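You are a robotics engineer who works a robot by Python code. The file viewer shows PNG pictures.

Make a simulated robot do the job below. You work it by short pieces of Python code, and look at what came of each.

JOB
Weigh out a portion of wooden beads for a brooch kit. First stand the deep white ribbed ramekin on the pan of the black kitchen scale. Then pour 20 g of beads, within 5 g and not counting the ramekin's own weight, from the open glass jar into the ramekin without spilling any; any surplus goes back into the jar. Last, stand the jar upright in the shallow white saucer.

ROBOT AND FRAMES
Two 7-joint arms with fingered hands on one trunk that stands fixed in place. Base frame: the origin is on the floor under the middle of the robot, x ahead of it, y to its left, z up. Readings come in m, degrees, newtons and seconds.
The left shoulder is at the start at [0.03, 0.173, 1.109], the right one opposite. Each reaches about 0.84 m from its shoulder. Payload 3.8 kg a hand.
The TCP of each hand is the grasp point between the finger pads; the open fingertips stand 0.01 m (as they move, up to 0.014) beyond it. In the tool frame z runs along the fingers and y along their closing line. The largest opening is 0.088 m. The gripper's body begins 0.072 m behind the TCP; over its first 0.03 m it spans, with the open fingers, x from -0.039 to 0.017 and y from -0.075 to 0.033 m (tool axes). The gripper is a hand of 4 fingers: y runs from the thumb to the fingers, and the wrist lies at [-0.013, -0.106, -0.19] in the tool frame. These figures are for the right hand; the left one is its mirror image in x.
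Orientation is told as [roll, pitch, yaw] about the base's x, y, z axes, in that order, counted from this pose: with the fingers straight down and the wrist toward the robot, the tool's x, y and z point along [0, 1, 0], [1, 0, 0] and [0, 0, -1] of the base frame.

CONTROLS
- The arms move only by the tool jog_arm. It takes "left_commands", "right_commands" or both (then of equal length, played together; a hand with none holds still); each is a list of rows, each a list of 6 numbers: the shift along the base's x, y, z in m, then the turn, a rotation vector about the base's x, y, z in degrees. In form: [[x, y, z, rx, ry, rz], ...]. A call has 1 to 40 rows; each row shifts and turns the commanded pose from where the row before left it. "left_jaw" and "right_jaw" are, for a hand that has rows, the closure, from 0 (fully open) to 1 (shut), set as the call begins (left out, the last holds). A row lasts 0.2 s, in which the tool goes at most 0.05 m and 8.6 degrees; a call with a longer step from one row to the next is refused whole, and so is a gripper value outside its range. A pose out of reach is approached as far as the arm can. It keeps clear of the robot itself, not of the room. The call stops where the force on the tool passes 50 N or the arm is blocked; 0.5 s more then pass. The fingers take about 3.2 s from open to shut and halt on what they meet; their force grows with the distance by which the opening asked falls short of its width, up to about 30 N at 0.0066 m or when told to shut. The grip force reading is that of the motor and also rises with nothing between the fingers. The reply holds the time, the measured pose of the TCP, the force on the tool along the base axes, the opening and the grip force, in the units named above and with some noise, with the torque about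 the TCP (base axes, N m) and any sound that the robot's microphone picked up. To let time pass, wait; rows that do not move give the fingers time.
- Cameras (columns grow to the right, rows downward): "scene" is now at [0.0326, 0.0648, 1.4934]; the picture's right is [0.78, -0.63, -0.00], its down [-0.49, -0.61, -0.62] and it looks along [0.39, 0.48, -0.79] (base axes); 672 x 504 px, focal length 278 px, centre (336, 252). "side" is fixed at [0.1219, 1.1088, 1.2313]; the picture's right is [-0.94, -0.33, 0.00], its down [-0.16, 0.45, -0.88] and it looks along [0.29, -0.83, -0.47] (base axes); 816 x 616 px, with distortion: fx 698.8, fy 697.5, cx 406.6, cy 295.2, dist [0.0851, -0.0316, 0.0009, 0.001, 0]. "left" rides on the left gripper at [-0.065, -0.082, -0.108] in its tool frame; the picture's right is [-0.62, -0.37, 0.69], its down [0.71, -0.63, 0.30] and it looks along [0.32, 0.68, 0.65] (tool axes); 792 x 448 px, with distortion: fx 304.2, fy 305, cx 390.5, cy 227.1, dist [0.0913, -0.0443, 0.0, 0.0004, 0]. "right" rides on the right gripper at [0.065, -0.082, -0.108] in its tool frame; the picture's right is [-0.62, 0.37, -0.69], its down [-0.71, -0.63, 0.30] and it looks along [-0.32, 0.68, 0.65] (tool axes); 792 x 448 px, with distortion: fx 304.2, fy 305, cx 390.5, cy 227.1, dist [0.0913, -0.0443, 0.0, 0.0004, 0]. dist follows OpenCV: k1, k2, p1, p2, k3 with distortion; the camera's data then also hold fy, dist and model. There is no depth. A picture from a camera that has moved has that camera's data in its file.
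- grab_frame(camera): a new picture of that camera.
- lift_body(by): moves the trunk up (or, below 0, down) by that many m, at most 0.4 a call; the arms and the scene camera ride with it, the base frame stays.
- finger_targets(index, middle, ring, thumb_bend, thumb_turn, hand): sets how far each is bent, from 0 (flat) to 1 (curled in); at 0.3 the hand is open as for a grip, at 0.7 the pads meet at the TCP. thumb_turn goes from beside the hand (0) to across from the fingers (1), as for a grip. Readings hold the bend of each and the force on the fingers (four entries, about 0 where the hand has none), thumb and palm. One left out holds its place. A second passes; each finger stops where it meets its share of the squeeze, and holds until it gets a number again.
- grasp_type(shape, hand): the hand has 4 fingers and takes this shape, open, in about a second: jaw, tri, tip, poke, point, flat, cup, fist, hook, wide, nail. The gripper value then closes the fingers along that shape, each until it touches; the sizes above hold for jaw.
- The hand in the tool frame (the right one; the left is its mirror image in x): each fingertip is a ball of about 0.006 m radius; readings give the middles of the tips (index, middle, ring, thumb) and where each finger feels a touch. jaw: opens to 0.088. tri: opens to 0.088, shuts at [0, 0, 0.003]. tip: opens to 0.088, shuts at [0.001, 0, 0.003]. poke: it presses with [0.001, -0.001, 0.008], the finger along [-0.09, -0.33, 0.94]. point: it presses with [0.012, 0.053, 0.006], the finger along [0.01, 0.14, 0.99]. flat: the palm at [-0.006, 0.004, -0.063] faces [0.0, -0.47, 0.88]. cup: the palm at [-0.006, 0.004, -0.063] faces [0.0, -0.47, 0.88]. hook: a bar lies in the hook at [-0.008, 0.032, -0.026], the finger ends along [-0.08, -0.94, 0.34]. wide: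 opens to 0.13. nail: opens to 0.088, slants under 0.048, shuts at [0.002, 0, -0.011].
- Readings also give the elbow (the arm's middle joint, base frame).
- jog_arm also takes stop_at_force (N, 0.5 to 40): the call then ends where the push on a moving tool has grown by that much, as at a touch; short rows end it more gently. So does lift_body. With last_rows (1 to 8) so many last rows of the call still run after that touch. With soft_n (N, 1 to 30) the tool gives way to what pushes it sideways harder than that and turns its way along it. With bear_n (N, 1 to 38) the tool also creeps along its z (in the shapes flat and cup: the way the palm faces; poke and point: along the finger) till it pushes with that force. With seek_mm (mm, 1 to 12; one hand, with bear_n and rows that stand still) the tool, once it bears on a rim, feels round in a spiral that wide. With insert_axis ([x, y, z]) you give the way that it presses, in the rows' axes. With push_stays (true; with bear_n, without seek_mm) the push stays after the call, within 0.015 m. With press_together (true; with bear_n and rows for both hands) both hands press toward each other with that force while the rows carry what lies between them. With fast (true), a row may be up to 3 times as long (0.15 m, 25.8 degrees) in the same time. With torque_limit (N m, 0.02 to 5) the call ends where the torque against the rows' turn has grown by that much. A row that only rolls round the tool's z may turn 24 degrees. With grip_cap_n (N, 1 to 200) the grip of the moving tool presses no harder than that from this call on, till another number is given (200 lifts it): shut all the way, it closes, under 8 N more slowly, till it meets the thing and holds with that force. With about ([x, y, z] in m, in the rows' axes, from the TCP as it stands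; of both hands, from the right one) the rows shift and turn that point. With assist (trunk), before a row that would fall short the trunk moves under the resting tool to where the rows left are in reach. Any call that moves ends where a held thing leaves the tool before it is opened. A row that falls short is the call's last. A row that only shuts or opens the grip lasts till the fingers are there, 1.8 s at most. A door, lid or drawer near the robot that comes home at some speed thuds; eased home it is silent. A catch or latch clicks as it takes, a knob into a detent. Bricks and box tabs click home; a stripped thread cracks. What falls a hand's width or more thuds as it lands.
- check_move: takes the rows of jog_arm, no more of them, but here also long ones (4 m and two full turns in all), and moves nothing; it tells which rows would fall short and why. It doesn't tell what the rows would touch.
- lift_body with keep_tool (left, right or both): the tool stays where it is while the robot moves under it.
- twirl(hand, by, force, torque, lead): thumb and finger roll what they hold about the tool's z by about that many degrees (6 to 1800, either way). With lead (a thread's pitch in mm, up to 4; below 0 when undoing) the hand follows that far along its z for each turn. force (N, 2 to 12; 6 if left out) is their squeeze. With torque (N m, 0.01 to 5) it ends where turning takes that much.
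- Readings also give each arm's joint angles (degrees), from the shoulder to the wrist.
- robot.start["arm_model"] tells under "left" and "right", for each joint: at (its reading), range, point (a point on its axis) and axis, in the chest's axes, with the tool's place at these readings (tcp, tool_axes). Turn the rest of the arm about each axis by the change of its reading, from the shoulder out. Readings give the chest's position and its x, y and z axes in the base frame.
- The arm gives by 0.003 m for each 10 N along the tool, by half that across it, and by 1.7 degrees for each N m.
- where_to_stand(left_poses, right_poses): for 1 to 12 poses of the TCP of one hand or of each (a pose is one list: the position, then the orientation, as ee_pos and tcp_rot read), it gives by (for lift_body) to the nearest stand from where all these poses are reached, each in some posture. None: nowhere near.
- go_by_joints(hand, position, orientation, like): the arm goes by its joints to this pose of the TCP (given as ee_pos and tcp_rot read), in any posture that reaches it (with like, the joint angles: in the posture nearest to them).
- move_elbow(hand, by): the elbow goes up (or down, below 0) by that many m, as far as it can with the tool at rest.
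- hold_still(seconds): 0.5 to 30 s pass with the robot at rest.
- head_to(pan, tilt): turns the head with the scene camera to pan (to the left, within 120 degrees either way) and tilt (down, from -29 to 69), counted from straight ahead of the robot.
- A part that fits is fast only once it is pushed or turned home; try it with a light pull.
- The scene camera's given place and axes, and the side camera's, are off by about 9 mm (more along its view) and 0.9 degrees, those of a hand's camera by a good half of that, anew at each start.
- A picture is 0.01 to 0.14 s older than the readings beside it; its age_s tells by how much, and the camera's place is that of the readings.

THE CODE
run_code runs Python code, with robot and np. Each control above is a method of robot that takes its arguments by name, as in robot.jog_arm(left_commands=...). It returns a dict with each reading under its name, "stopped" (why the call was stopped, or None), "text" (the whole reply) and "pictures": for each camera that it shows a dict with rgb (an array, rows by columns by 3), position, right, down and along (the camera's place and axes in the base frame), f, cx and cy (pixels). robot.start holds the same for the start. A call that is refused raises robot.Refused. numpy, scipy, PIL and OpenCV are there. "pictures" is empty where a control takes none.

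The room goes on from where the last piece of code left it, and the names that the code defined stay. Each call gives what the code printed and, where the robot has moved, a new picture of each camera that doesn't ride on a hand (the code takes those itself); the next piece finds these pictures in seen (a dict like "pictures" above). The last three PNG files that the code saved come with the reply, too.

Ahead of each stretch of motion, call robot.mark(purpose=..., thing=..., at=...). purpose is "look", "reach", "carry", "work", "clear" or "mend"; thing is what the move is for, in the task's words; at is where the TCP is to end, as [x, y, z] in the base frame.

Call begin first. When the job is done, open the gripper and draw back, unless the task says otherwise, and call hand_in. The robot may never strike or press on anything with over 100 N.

Request:
begin()

```text
The code runs in /workdir/runs/start0.
clock: 0.0
left_ee_pos: [0.2664, 0.4058, 1.0872]
left_tcp_rot: [0.0, 0.0, 0.1]
left_force: [0.2, 0.5, 0.6]
left_wrist_torque: [0.0, 0.0, -0.02]
left_finger_gap: 0.0876
left_grip_force: 0.0
left_shape: jaw
left_bend: [0.3, 0.3, 0.3, 0.3, 0.97]
left_finger forces: [0.1, 0.0, 0.1, 0.1, 0.0, 0.1]
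left_fingertips: [[-0.0052, 0.0485, 0.0018], [0.0086, 0.0505, 0.0032], [0.0231, 0.0501, 0.0009], [0.0004, -0.0508, 0.0009]]
left_joint angles: [39.1, -19.9, -10.8, 130.6, 24.6, 33.4, -73.6]
left_elbow: [-0.0352, 0.2417, 1.419]
right_ee_pos: [0.5912, 0.0487, 1.0133]
right_tcp_rot: [-0.1, 0.0, -0.1]
right_force: [-0.3, 0.0, 0.5]
right_wrist_torque: [0.03, -0.02, -0.04]
right_finger_gap: 0.0873
right_grip_force: 0.0
right_shape: jaw
right_bend: [0.3, 0.3, 0.3, 0.3, 0.97]
right_finger forces: [0.1, 0.0, 0.0, 0.0, 0.0, 0.0]
right_fingertips: [[0.0052, 0.049, 0.0023], [-0.0081, 0.0507, 0.0026], [-0.0231, 0.0497, 0.0], [-0.0001, -0.0498, 0.0007]]
right_joint angles: [-37.8, 49.6, -17.5, 83.4, -42.5, 28.8, 56.8]
right_elbow: [0.2493, -0.0902, 1.3342]
trunk travel left (down, up): [-0.116, 0.474]
chest position: [0.0003, 0.0003, 1.1095]
chest axes: [[1.0, 0.0, -0.0002], [0.0, 1.0, -0.0001], [0.0002, 0.0001, 1.0]]
head pan, tilt: [51.0, 51.8]
at 0 s; pictures: scene, side
```

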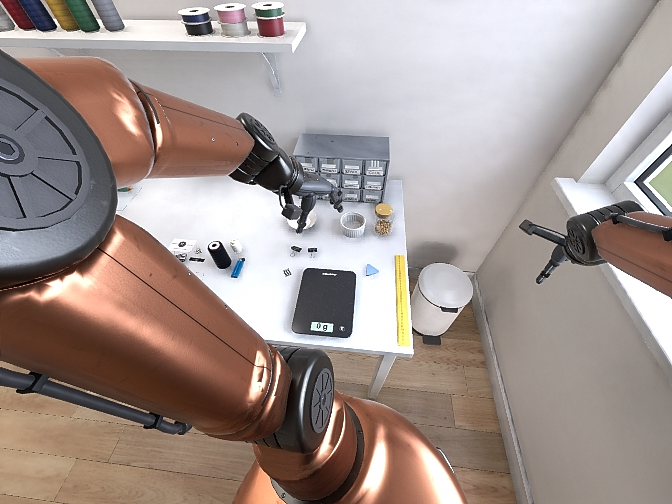

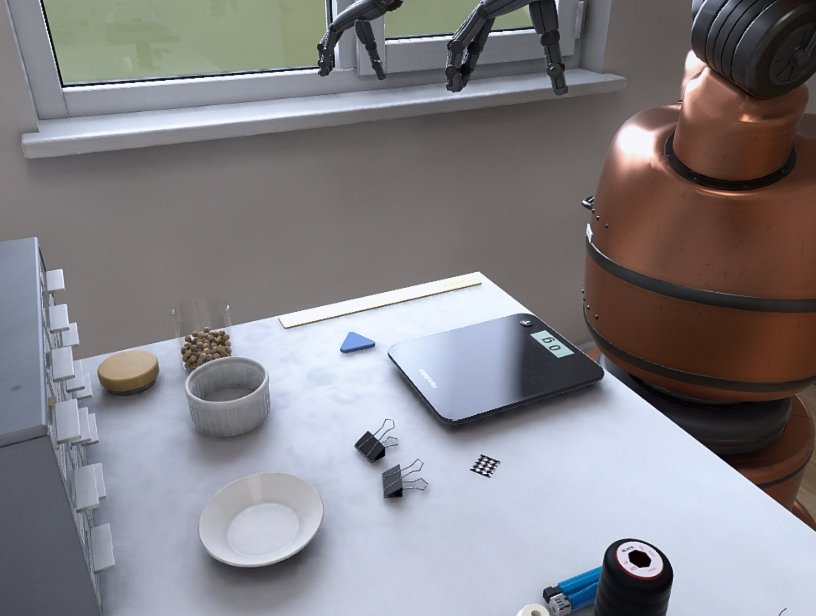

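```python
import cv2, json
from PIL import Image
print(robot.start.keys())
print(robot.start['arm_model'])
for k,v in robot.start['pictures'].items():
    print(k,{a:(b if a!='rgb' else b.shape) for a,b in v.items()})
P0=robot.start['pictures']
def crop(p,box,s,name):
    im=Image.fromarray(p['rgb'] if isinstance(p,dict) else p).crop(box)
    im=im.resize((int(im.width*s),int(im.height*s)),Image.BICUBIC); im.save(name)
crop(P0['scene'],(260,160,430,370),5,'a.png')
crop(P0['side'],(80,270,360,590),3.5,'b.png')
r=robot.grab_frame(camera='left')
print(r.keys())
pl=r['pictures']['left']; print({a:b for a,b in pl.items() if a!='rgb'})
crop(pl,(0,0,792,448),1.6,'c.png')
```

```text
dict_keys(['stopped', 'text', 'clock', 'left_ee_pos', 'left_tcp_rot', 'left_force', 'left_wrist_torque', 'left_finger_gap', 'left_grip_force', 'left_shape', 'left_bend', 'left_finger forces', 'left_fingertips', 'left_joint angles', 'left_elbow', 'right_ee_pos', 'right_tcp_rot', 'right_force', 'right_wrist_torque', 'right_finger_gap', 'right_grip_force', 'right_shape', 'right_bend', 'right_finger forces', 'right_fingertips', 'right_joint angles', 'right_elbow', 'trunk travel left (down, up)', 'chest position', 'chest axes', 'head pan, tilt', 'pictures', 'arm_model'])
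{'left': {'at': [39.11, -19.92, -10.75, 130.61, 24.58, 33.37, -73.58], 'range': [[-129.0, 129.0], [-84.0, 118.0], [-147.0, 147.0], [2.0, 147.0], [-164.0, 164.0], [-115.0, 115.0], [-172.0, 172.0]], 'point': [[0.0298, 0.1191, -0.1483], [0.0298, 0.1733, 0.0003], [0.0042, 0.185, 0.0928], [-0.0342, 0.2405, 0.3111], [0.0322, 0.3124, 0.2838], [0.159, 0.4191, 0.1678], [0.2012, 0.4191, 0.1119]], 'axis': [[-0.0002, 0.3428, 0.9394], [-0.6308, 0.7289, -0.2661], [0.2645, -0.1204, -0.9569], [-0.7558, 0.5904, -0.2832], [-0.6269, -0.5275, 0.5733], [-0.766, 0.2827, -0.5774], [-0.602, 0.0, 0.7985]], 'slides': [False, False, False, False, False, False, False], 'tcp': [0.265, 0.4065, -0.022], 'tool_axes': [[0.0, 1.0, 0.0], [1.0, 0.0, 0.0002], [0.0002, 0.0, -1.0]]}, 'right': {'at': [-37.79, 49.63, -17.53, 83.38, -42.52, 28.79, 56.85], 'range': [[-129.0, 129.0], [-84.0, 118.0], [-147.0, 147.0], [2.0, 147.0], [-164.0, 164.0], [-115.0, 115.0], [-172.0, 172.0]], 'point': [[0.0298, -0.1193, -0.1483], [0.0298, -0.1736, 0.0002], [0.088, -0.1526, 0.0746], [0.2477, -0.0903, 0.2256], [0.3364, -0.0458, 0.2037], [0.4857, 0.0359, 0.0942], [0.5278, 0.0359, 0.0383]], 'axis': [[0.0002, 0.343, -0.9393], [-0.6128, 0.7423, 0.2709], [0.6019, 0.2164, 0.7687], [-0.4302, 0.8988, 0.0839], [0.7377, 0.4036, -0.5413], [-0.6688, 0.5469, -0.5036], [0.6017, 0.0004, -0.7987]], 'slides': [False, False, False, False, False, False, False], 'tcp': [0.5916, 0.0486, -0.0957], 'tool_axes': [[-0.0002, 1.0, 0.0003], [1.0, 0.0002, -0.0001], [-0.0001, 0.0003, -1.0]]}}
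scene {'position': array([0.0326, 0.0648, 1.4934]), 'right': array([ 7.775e-01, -6.289e-01, -1.000e-04]), 'down': array([-0.4945, -0.6114, -0.6178]), 'along': array([ 0.3885,  0.4804, -0.7863]), 'f': 277.7, 'cx': 336.0, 'cy': 252.0, 'age_s': 0.055, 'rgb': (504, 672, 3)}
right {'position': array([0.5104, 0.1137, 1.1222]), 'right': array([ 0.3685, -0.6196,  0.6931]), 'down': array([-0.6301, -0.7146, -0.3039]), 'along': array([ 0.6836, -0.3246, -0.6537]), 'f': 304.2, 'cx': 390.5, 'cy': 227.1, 'fy': 305.0, 'dist': array([ 0.0913, -0.0443,  0.    ,  0.0004,  0.    ]), 'model': 'radial', 'age_s': 0.041, 'rgb': (448, 792, 3)}
left {'position': array([0.183 , 0.341 , 1.1953]), 'right': array([-0.3689, -0.6196, -0.6928]), 'down': array([-0.6292,  0.7151, -0.3046]), 'along': array([ 0.6842,  0.3235, -0.6537]), 'f': 304.2, 'cx': 390.5, 'cy': 227.1, 'fy': 305.0, 'dist': array([ 0.0913, -0.0443,  0.    ,  0.0004,  0.    ]), 'model': 'radial', 'age_s': 0.036, 'rgb': (448, 792, 3)}
side {'position': array([0.1219, 1.1088, 1.2313]), 'right': array([-0.9438, -0.3304,  0.    ]), 'down': array([-0.1563,  0.4463, -0.8811]), 'along': array([ 0.2912, -0.8316, -0.4729]), 'f': 698.8, 'cx': 406.6, 'cy': 295.2, 'fy': 697.5, 'dist': array([ 0.0851, -0.0316,  0.0009,  0.001 ,  0.    ]), 'model': 'radial', 'age_s': 0.023, 'rgb': (616, 816, 3)}
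dict_keys(['stopped', 'text', 'taken', 'pictures'])
{'position': array([0.183 , 0.341 , 1.1953]), 'right': array([-0.3689, -0.6196, -0.6928]), 'down': array([-0.6292,  0.7151, -0.3046]), 'along': array([ 0.6842,  0.3235, -0.6537]), 'f': 304.2, 'cx': 390.5, 'cy': 227.1, 'fy': 305.0, 'dist': array([ 0.0913, -0.0443,  0.    ,  0.0004,  0.    ]), 'model': 'radial', 'age_s': 0.036}
at 0 s; pictures: a.png, b.png, c.png
```

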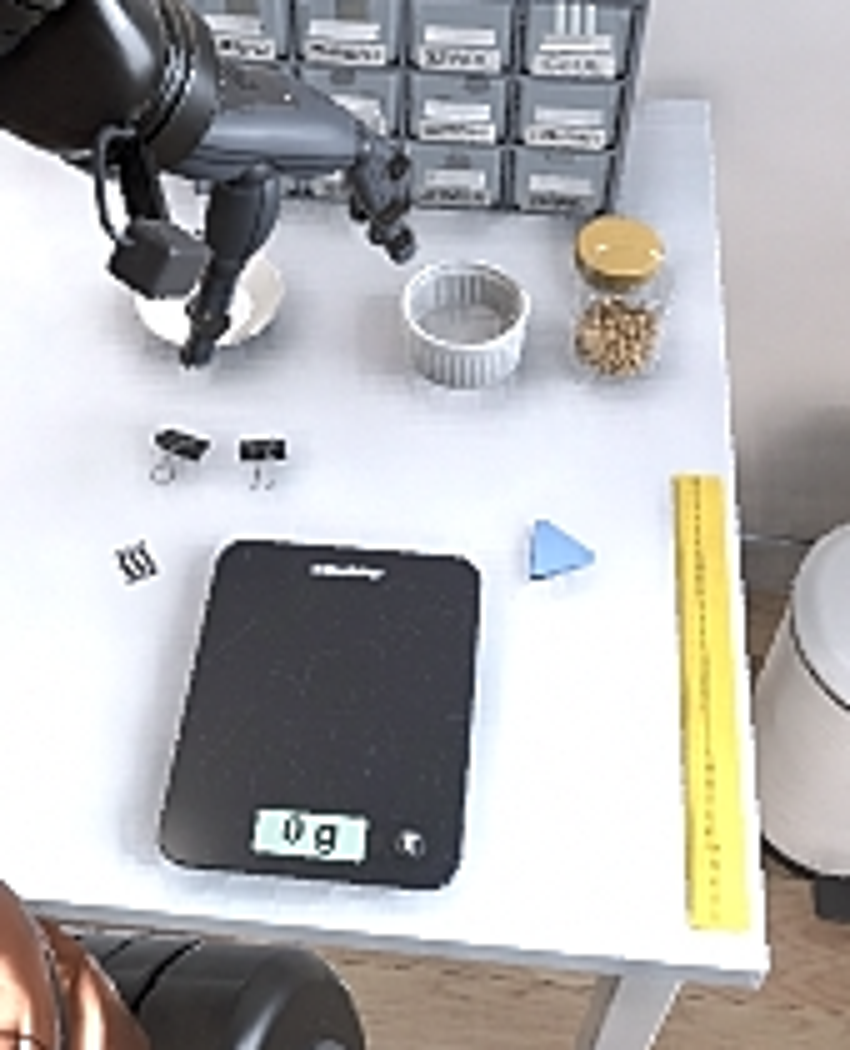

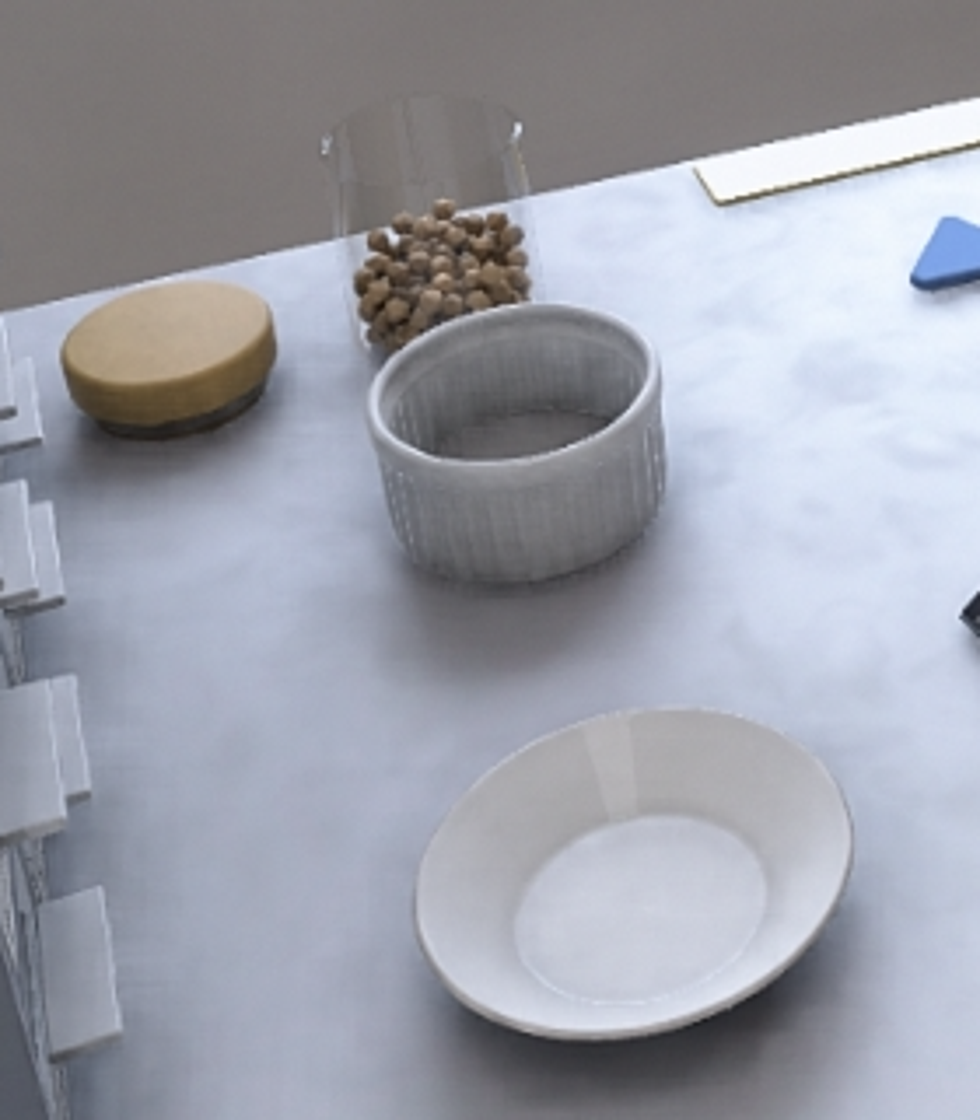

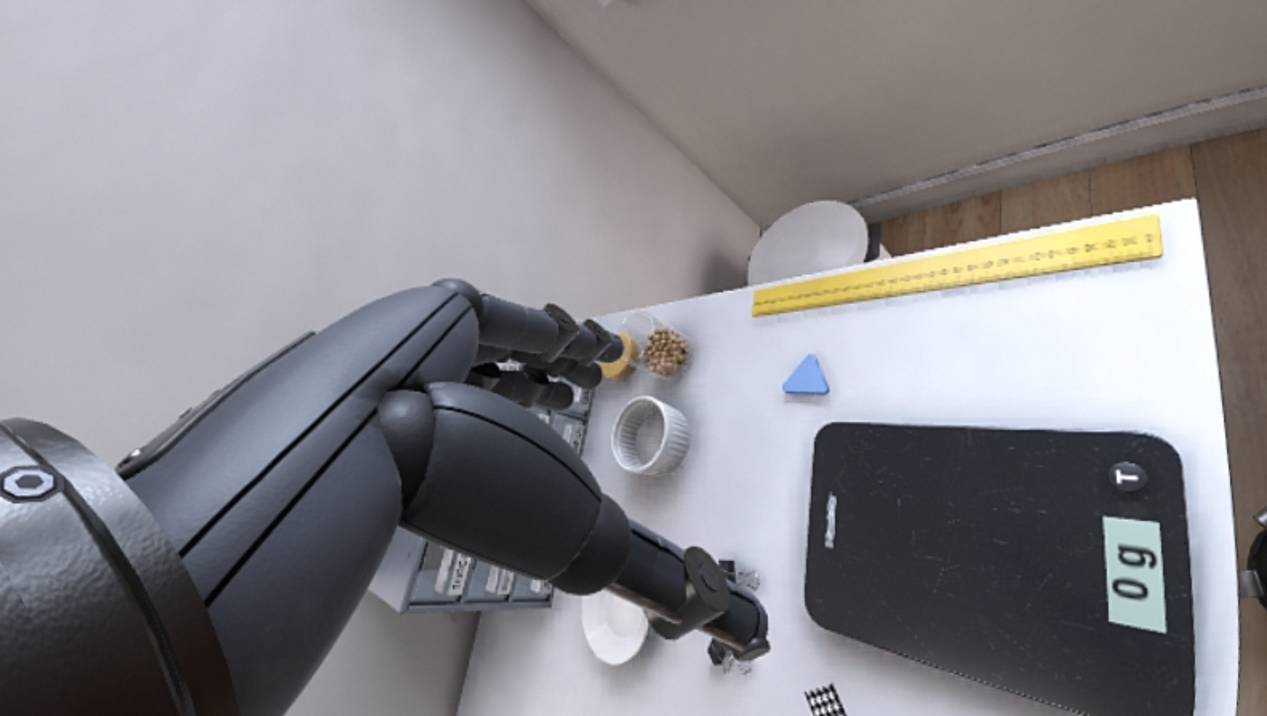

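```python
crop(P0['right'],(0,0,792,448),1.6,'a.png')
crop(P0['side'],(260,250,630,520),3.5,'b.png')
crop(P0['left'],(350,110,792,448),3,'c.png')
```

```text
at 0 s; pictures: a.png, b.png, c.png
```

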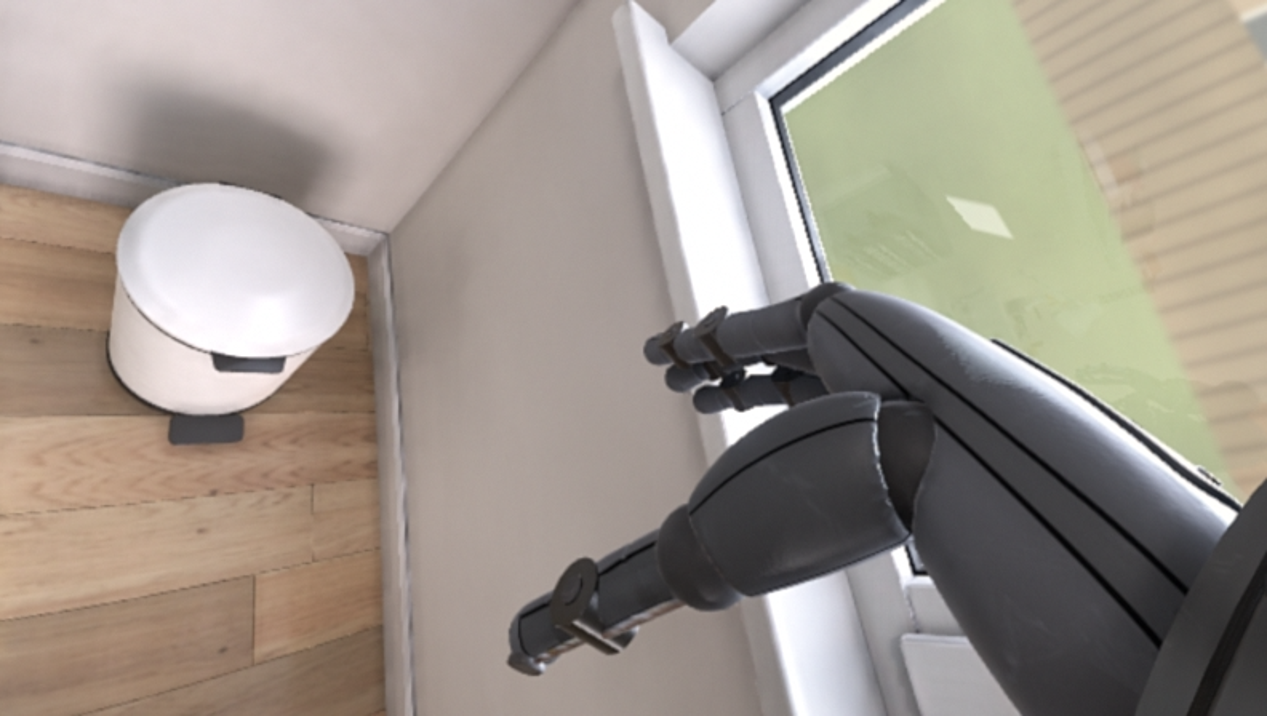

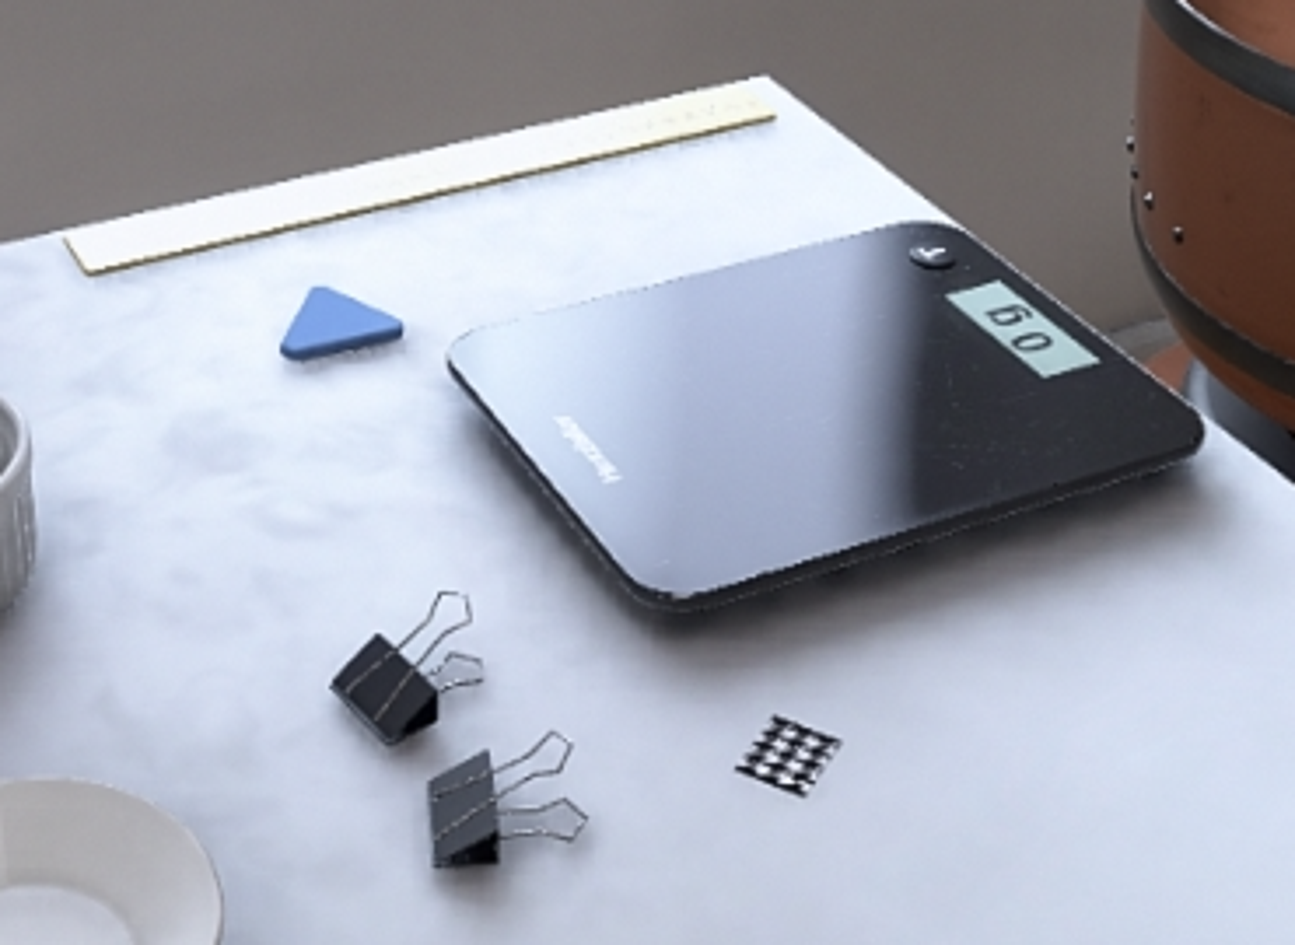

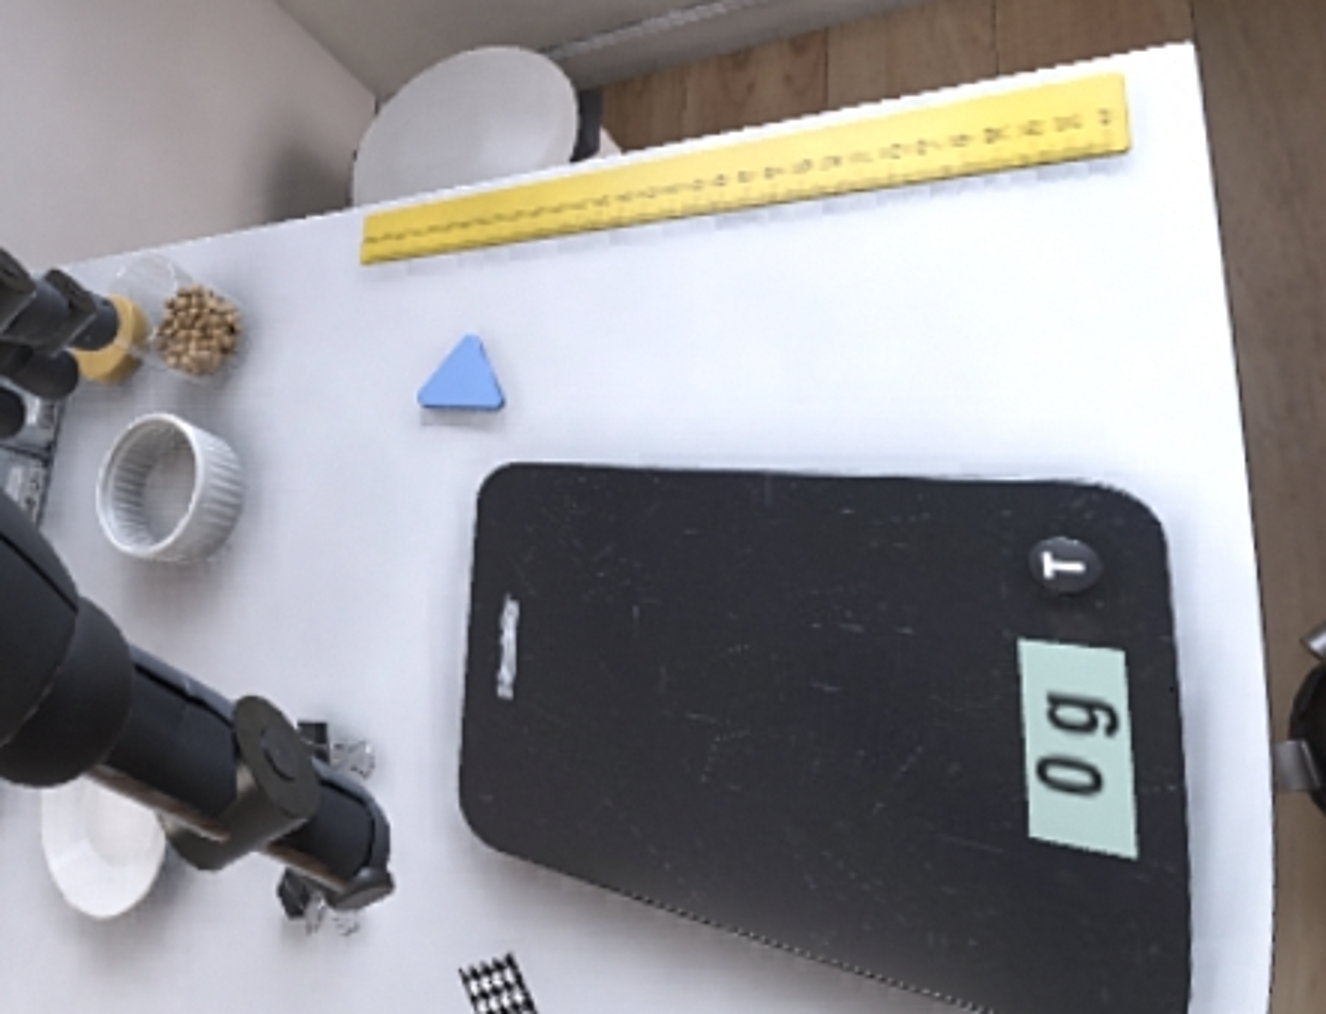

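```python
from scipy.spatial.transform import Rotation as Rot
from scipy.optimize import least_squares
np.set_printoptions(precision=4,suppress=True,linewidth=150)
def camR(p): return np.array([p['right'],p['down'],p['along']]).T
def Kd(p):
    K=np.array([[p['f'],0,p['cx']],[0,p.get('fy',p['f']),p['cy']],[0,0,1.]])
    return K,np.array(p.get('dist',np.zeros(5)),float)
def corr(p,d):
    q=dict(p); R=camR(p); U,_,Vt=np.linalg.svd(R); R=U@Vt
    q['position']=np.array(p['position'])+R@d[:3]
    R=R@Rot.from_rotvec(d[3:]).as_matrix()
    q['right'],q['down'],q['along']=R.T
    return q
def proj(p,X):
    X=np.atleast_2d(X).astype(float); K,D=Kd(p)
    Xc=(X-p['position'])@camR(p)
    return cv2.projectPoints(Xc,np.zeros(3),np.zeros(3),K,D)[0].reshape(-1,2)
def ray(p,uv):
    K,D=Kd(p); n=cv2.undistortPoints(np.array(uv,float).reshape(-1,1,2),K,D).reshape(2)
    d=camR(p)@np.array([n[0],n[1],1]); return np.array(p['position']),d/np.linalg.norm(d)
def onz(p,uv,z):
    o,d=ray(p,uv); return o+d*(z-o[2])/d[2]
def tri(obs):
    A=np.zeros((3,3));b=np.zeros(3);rs=[ray(p,uv) for p,uv in obs]
    for o,d in rs:
        M=np.eye(3)-np.outer(d,d);A+=M;b+=M@o
    X=np.linalg.solve(A,b)
    return X,[np.linalg.norm(np.cross(X-o,d)) for o,d in rs]
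sc=lambda X,Y:(260+X/5,160+Y/5)
sd=lambda X,Y:(260+X/3.5,250+Y/3.5)
sd0=lambda X,Y:(80+X/3.5,270+Y/3.5)
lf=lambda X,Y:(350+X/3,110+Y/3)
L={
'corner':dict(scene=sc(768,968),side=sd(765,75),left=lf(1193,42)),
'rul_ni':dict(scene=sc(692,927),side=sd(776,116),left=lf(1130,150)),
'rul_fi':dict(scene=sc(671,476),side=sd(88,273),left=lf(360,264)),
'rul_fo':dict(scene=sc(722,476),side=sd(65,237),left=lf(365,215)),
'rul_no':dict(scene=sc(750,931),left=lf(1122,72)),
'T':dict(scene=sc(409,843),side=sd(931,253),left=lf(1066,565)),
'd_fr':dict(scene=sc(368,818),side=sd(945,295),left=lf(1018,640)),
'd_nr':dict(scene=sc(364,863),side=sd(998,281),left=lf(1125,650)),
'd_nl':dict(scene=sc(252,853),side=sd(1101,362),left=lf(1138,859)),
'd_fl':dict(scene=sc(256,809),side=sd(1045,378),left=lf(1030,836)),
'logo':dict(scene=sc(347,572),side=sd(587,449),left=lf(508,647)),
'chalk':dict(scene=sc(555,552),side=sd(336,322),left=lf(465,380)),
'sw_c':dict(scene=sc(146,542),side=sd(774,714),left=lf(512,953)),
'ram':dict(scene=sc(466,305),side=sd0(514,385),left=lf(152,487)),
}
for k,v in L.items():
    X,e=tri([(P0[c],uv) for c,uv in v.items()]);print(k,X,np.array(e))
```

```text
corner [0.3467 0.1281 0.7367] [0.0043 0.0029 0.0044]
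rul_ni [0.3314 0.1695 0.7382] [0.0043 0.003  0.0049]
rul_fi [0.5492 0.3914 0.741 ] [0.0028 0.001  0.0032]
rul_fo [0.5733 0.3686 0.7414] [0.0039 0.0026 0.0033]
rul_no [0.3604 0.1462 0.7255] [0.002 0.002]
T [0.2387 0.2974 0.7574] [0.0028 0.0014 0.0034]
d_fr [0.2295 0.324  0.7563] [0.0035 0.0021 0.0038]
d_nr [0.2125 0.3057 0.7549] [0.0036 0.002  0.0042]
d_nl [0.1689 0.349  0.7548] [0.0033 0.0017 0.004 ]
d_fl [0.1859 0.3672 0.756 ] [0.0024 0.0015 0.0032]
logo [0.3233 0.4614 0.7564] [0.0032 0.001  0.0034]
chalk [0.4433 0.3948 0.7423] [0.0028 0.001  0.003 ]
sw_c [0.2363 0.5552 0.7473] [0.0075 0.0025 0.0072]
ram [0.5183 0.5728 0.782 ] [0.0033 0.0015 0.0043]
at 0 s; pictures: none, as the robot has not moved
```

```python
R0=np.array([[0,1,0],[1,0,0],[0,0,-1.]]).T
def toolR(rpy): return Rot.from_euler('xyz',rpy,degrees=True).as_matrix()@R0
def rpy_of(R): return Rot.from_matrix(R@R0.T).as_euler('xyz',degrees=True)
def tips(r,h='left'): return np.array(r[h+'_ee_pos'])+np.array(r[h+'_fingertips'])@toolR(r[h+'_tcp_rot']).T
from PIL import ImageDraw
def over(p,box,s,name,pts=(),curves=(),gam=1):
    a=p['rgb']
    if gam!=1: a=(255*(a/255.)**gam).astype(np.uint8)
    im=Image.fromarray(a).crop(box); im=im.resize((int(im.width*s),int(im.height*s)),Image.BICUBIC)
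    d=ImageDraw.Draw(im)
    if len(pts):
        for u in (proj(p,np.array(pts))-box[:2])*s: d.ellipse([u[0]-3,u[1]-3,u[0]+3,u[1]+3],outline='red')
    for c in curves:
        for u in (proj(p,c)-box[:2])*s: d.ellipse([u[0]-1,u[1]-1,u[0]+1,u[1]+1],fill='red')
    if name: im.save(name)
    return im
S=robot.start
T=np.vstack([tips(S),tips(S,'right')])
over(P0['side'],(300,0,590,110),5,'a.png',T,gam=.7)
i1=over(P0['scene'],(270,170,360,250),8,None,T,gam=.7);i2=over(P0['scene'],(505,210,595,290),8,None,T,gam=.7)
im=Image.new('RGB',(1440,640));im.paste(i1,(0,0));im.paste(i2,(720,0));im.save('b.png')
over(P0['left'],(280,170,520,430),4,'c.png',T[:4],gam=.7)
```

```text
at 0 s; pictures: a.png, b.png, c.png
```

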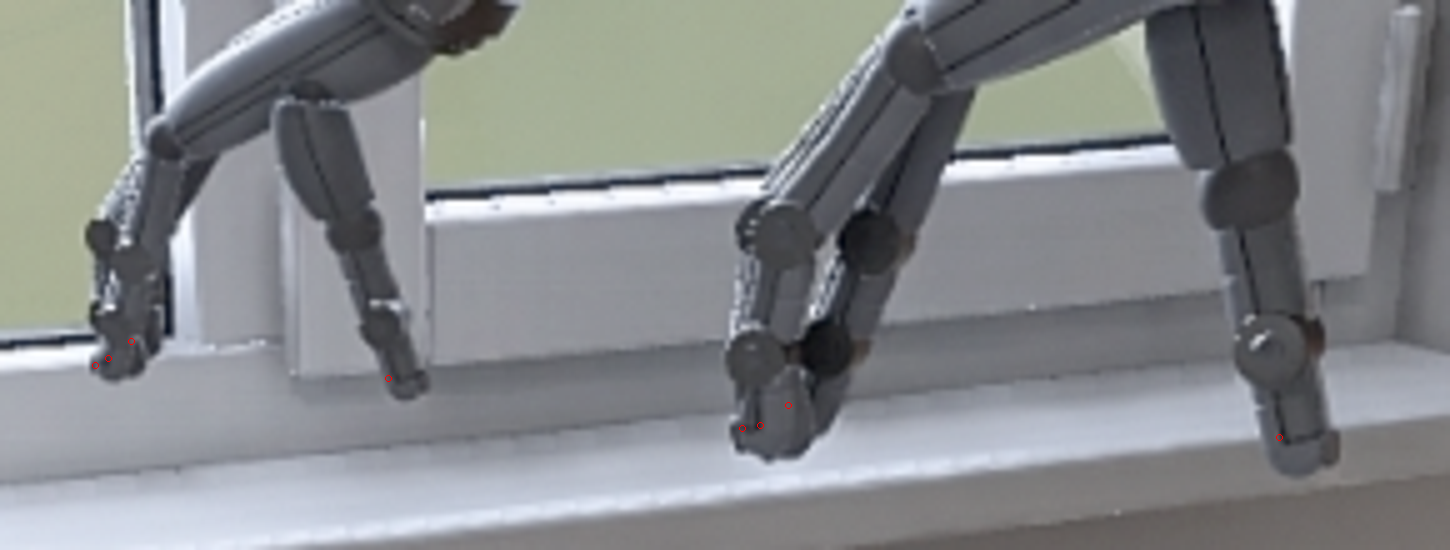

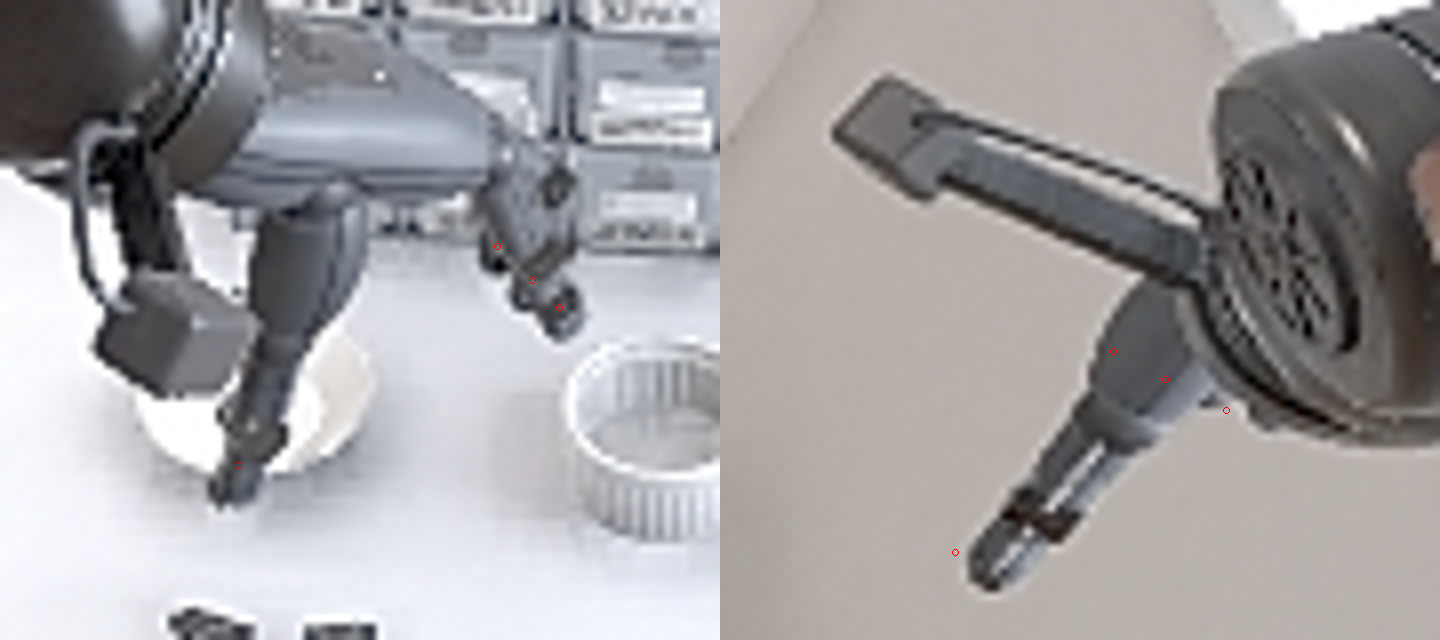

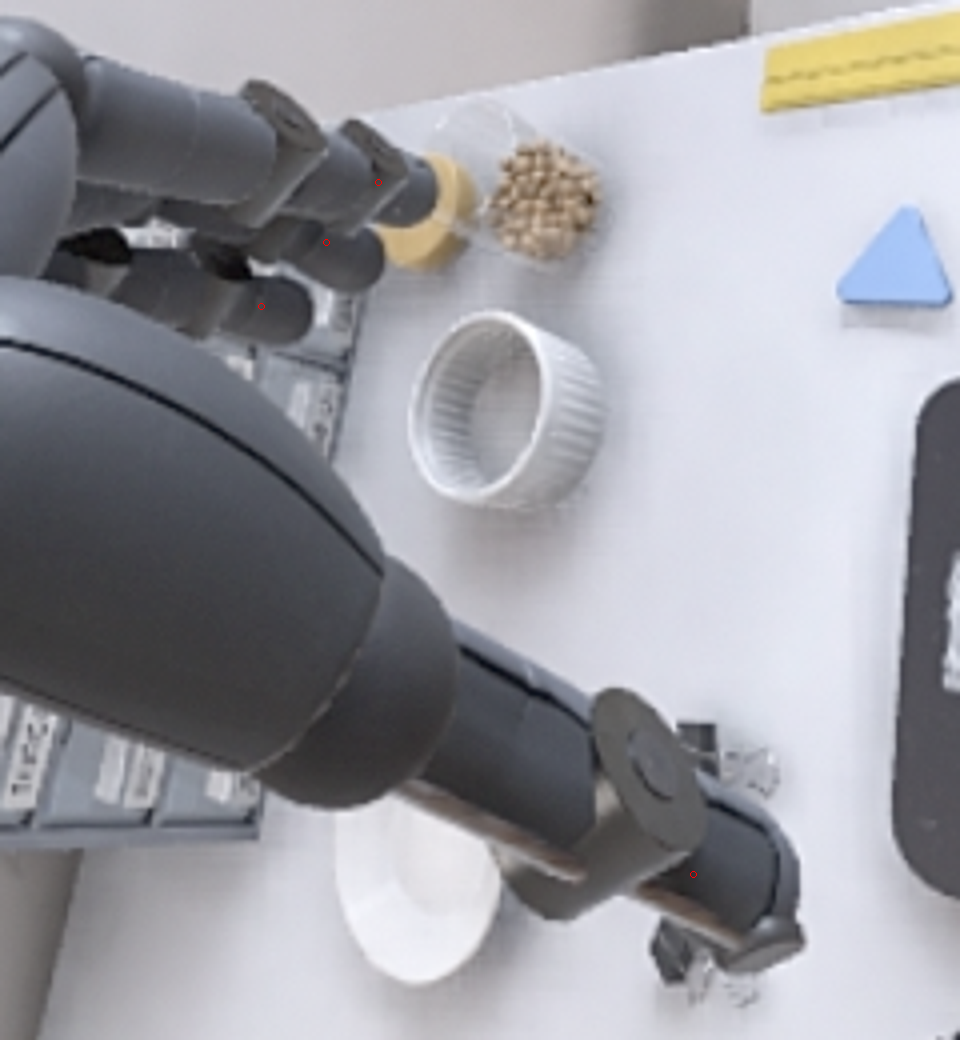

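```python
known=[('left',T[0],(280+411/4,170+190/4),3),('left',T[1],(280+355/4,170+262/4),3),('left',T[2],(280+285/4,170+315/4),3),('left',T[3],(280+742/4,170+885/4),5),
('side',T[3],(300+1295/5,445/5),1.5),('side',T[7],(300+405/5,380/5),1.5),('side',T[2],(300+770/5,433/5),2),('side',T[4],(300+116/5,363/5),2),
('scene',T[3],(270+237/8,170+483/8),1),('scene',T[0],(270+560/8,170+318/8),1),('scene',T[7],(505+272/8,210+567/8),1)]
cams=['scene','side','left']
names=[k for k in L if k!='sw_c']
X0=np.array([tri([(P0[c],uv) for c,uv in L[k].items()])[0] for k in names])
def res(x):
    C={c:corr(P0[c],x[6*i:6*i+6]) for i,c in enumerate(cams)}
    X=x[18:].reshape(-1,3);r=[]
    for i,c in enumerate(cams):
        s=.6 if c=='left' else 1
        r+=list(x[6*i:6*i+3]/(np.array([.005,.005,.008])*s))+list(x[6*i+3:6*i+6]/(np.radians(.55)*s))
    for k,Xk in zip(names,X):
        for c,uv in L[k].items(): r+=list((proj(C[c],Xk)[0]-uv)/.6)
    for c,Xk,uv,s in known: r+=list((proj(C[c],Xk)[0]-uv)/s)
    z={k:Xk[2] for k,Xk in zip(names,X)}
    for k in ['d_nr','d_nl','d_fl','logo']: r.append((z[k]-z['d_fr'])/.0005)
    for k in ['rul_fi','rul_fo','rul_no']: r.append((z[k]-z['rul_ni'])/.0007)
    r.append((z['rul_ni']-z['corner']-.001)/.001)
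    return np.array(r)
sol=least_squares(res,np.r_[np.zeros(18),X0.ravel()],loss='soft_l1')
D={c:sol.x[6*i:6*i+6] for i,c in enumerate(cams)}
for c in cams: print(c,D[c][:3],np.degrees(D[c][3:]))
for k,X in zip(names,sol.x[18:].reshape(-1,3)): print(k,X)
print(sol.cost,np.round(sol.fun,1))
C0={c:corr(P0[c],D[c]) for c in cams}
crop(P0['side'],(160,285,280,445),7,'a.png')
over(P0['scene'],(335,195,405,245),16,'b.png',gam=1.8)
over(P0['left'],(370,185,445,305),9,'c.png',gam=1.8)
```

```text
scene [ 0.0011 -0.0016  0.0082] [ 0.2995 -0.2644  0.4193]
side [-0.0015  0.0008 -0.0014] [ 0.082  -0.1703 -0.1697]
left [-0.0041 -0.0021 -0.0017] [-0.1001  0.0023 -0.0255]
corner [0.3469 0.1343 0.7422]
rul_ni [0.3321 0.1757 0.7435]
rul_fi [0.5506 0.3958 0.7436]
rul_fo [0.5739 0.373  0.7435]
rul_no [0.3547 0.1532 0.7435]
T [0.2405 0.3016 0.7616]
d_fr [0.2312 0.3283 0.7599]
d_nr [0.2143 0.3105 0.7598]
d_nl [0.1712 0.3535 0.7598]
d_fl [0.1885 0.3708 0.7599]
logo [0.3249 0.4659 0.7599]
chalk [0.4447 0.399  0.7451]
ram [0.5205 0.5768 0.7847]
11.85243675638851 [ 0.2 -0.3  1.   0.5 -0.5  0.8 -0.3  0.2 -0.2  0.1 -0.3 -0.3 -1.4 -0.7 -0.4 -0.3  0.  -0.1 -0.3  0.6  0.6 -0.3 -0.5 -0.2 -0.6 -0.2 -0.1  0.1  0.1
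 -0.2  0.4 -0.5 -0.1  0.1  0.5  0.3 -0.4  0.6 -0.9 -0.6  0.9  0.6  0.1  0.4 -0.1  0.1  0.5  0.1  1.   0.1 -0.3 -0.1 -0.4  0.4 -0.5  0.6  0.2 -0.1
 -0.3 -0.4  0.1 -0.   0.  -0.2  0.2 -0.6 -0.  -0.2  0.1  0.1  1.2  0.2 -0.7 -0.2  0.1  0.7 -0.4 -0.4 -0.2 -0.1  0.3  0.   0.2  0.   0.2  0.1 -0.2
 -0.1 -0.4 -0.1  0.5  0.5 -1.2 -2.7 -0.4  0.4 -0.1 -0.7  0.3  0.1 -0.4  0.   0.6 -0.3  0.3  0.3 -0.7 -0.1 -0.1  0.6  0.3 -0.   0.4  0.3  0.  -0.6
 -0.1 -0.2 -0.  -0.   0.1  0.   0.1  0.3]
at 0 s; pictures: a.png, b.png, c.png
```

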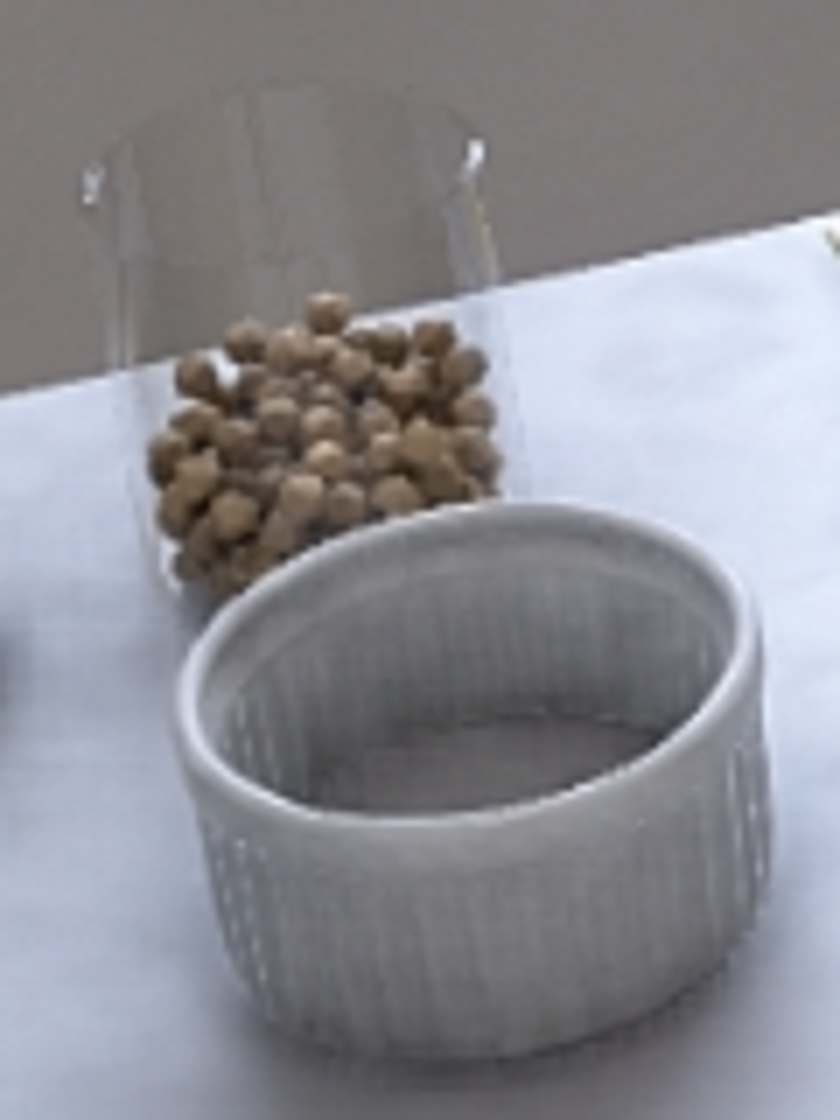

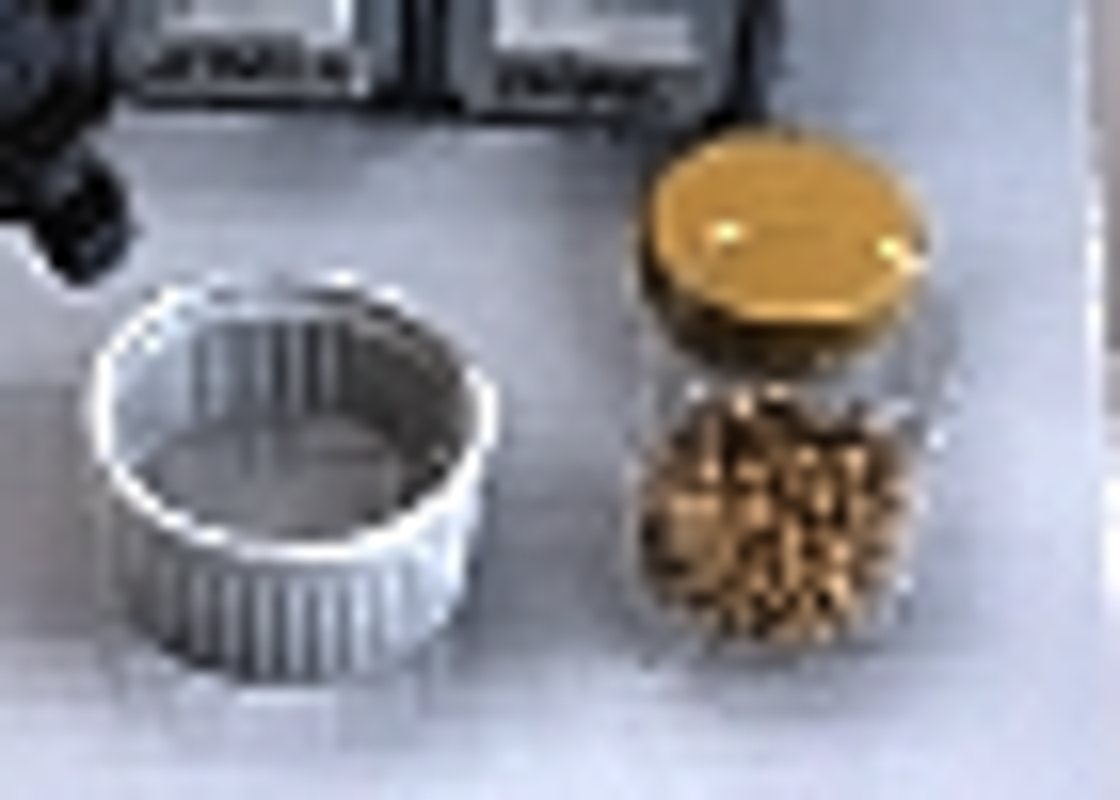

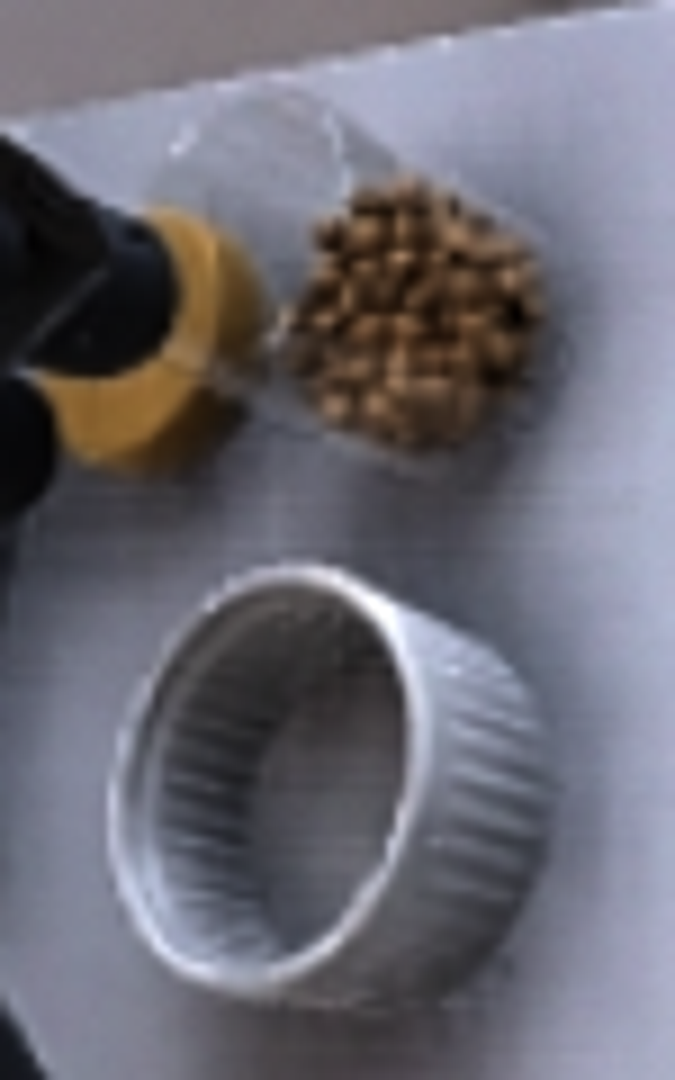

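```python
def grab(c,n=1):
    ps=[robot.grab_frame(camera=c)['pictures'][c] for _ in range(n)]
    p=dict(ps[-1]); p['rgb']=np.mean([q['rgb'] for q in ps],0).round().astype(np.uint8)
    p['raw']=dict(p)
    return corr(p,D[c]) if c in D else p
def circ(c,r,n=60,R=np.eye(3)):
    t=np.linspace(0,2*np.pi,n,endpoint=False); return np.array(c)+r*np.c_[np.cos(t),np.sin(t),0*t]@R.T
def fitc(obs,x0,fixz=None):
    def f(x):
        z=x[2] if fixz is None else fixz
        return [np.linalg.norm(onz(p,uv,z)[:2]-x[:2])-x[3] for p,uvs in obs for uv in uvs]+([0] if fixz is None else [x[2]-fixz])
    s=least_squares(f,x0); return s.x,np.std(s.fun)
s7=lambda l:[(160+X/7,285+Y/7) for X,Y in l]
c16=lambda l:[(335+X/16,195+Y/16) for X,Y in l]
l9=lambda l:[(370+X/9,185+Y/9) for X,Y in l]
ram,e=fitc([(C0['side'],s7([(175,715),(215,615),(350,530),(520,498),(680,530),(760,620),(720,735),(580,812),(400,838),(240,805)])),
(C0['left'],l9([(290,562),(180,630),(110,800),(140,935),(240,995),(360,935),(428,760),(400,620)])),
(C0['scene'],c16([(88,400),(160,300),(290,272),(420,305),(498,410),(430,520),(290,560),(150,515)]))],[.52,.577,.785,.04]);print('ram',ram,e)
sau,e=fitc([(C0['side'],[sd0(*u) for u in [(415,900),(470,790),(570,725),(680,706),(790,740),(853,840),(800,945),(700,1010),(570,1034),(460,990)]]),
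(C0['left'],[(280+X/4,170+Y/4) for X,Y in [(335,850),(350,930),(415,984),(480,940),(500,890)]]),
(C0['scene'],[sc(*u) for u in [(135,300),(160,335),(230,345),(275,320),(285,290),(268,258)]])],[.42,.7,.76,.05]);print('sau',sau,e)
jr,e=fitc([(C0['side'],s7([(80,185),(160,110),(290,72),(410,92),(486,150)])),
(C0['left'],l9([(172,152),(215,100),(270,82),(335,125),(350,185),(280,335),(180,362)]))],[.6,.5,.82,.03]);print('jar',jr,e)
print('beads',tri([(C0['side'],s7([(325,455)])[0]),(C0['left'],l9([(415,315)])[0]),(C0['scene'],c16([(778,518)])[0])]))
print('lid',tri([(C0['side'],sd0(168,332)),(C0['scene'],c16([(790,228)])[0])]))
A={c:grab(c,6) for c in cams}
def enh(p,box,s,name,lo,hi,curves=()):
    q=dict(p);q['rgb']=np.clip((p['rgb'].astype(float)-lo)/(hi-lo)*255,0,255).astype(np.uint8); return over(q,box,s,name,curves=curves)
cv=[circ(ram[:3],ram[3]),circ(jr[:3],jr[3],30),circ([jr[0],jr[1],.742],jr[3],30),circ([ram[0],ram[1],.742],ram[3]-.003)]
enh(A['side'],(160,285,280,445),7,'a.png',80,200,cv)
enh(A['left'],(370,185,445,305),9,'c.png',130,230,cv)
enh(A['scene'],(335,195,405,245),16,'b.png',130,250,cv)
```

```text
ram [0.5203 0.5769 0.7861 0.0453] 0.0009040714572655015
sau [0.3975 0.7201 0.7645 0.0544] 0.0012394199688118381
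jar [0.6005 0.501  0.8203 0.0323] 0.0010327415241995744
beads (array([0.6009, 0.5005, 0.7603]), [np.float64(0.0006927777795654007), np.float64(0.0008206320119289881), np.float64(0.0005801249872255221)])
lid (array([0.6666, 0.5622, 0.764 ]), [np.float64(0.00046564636782943337), np.float64(0.00046564636782943277)])
at 0 s; pictures: a.png, c.png, b.png
```

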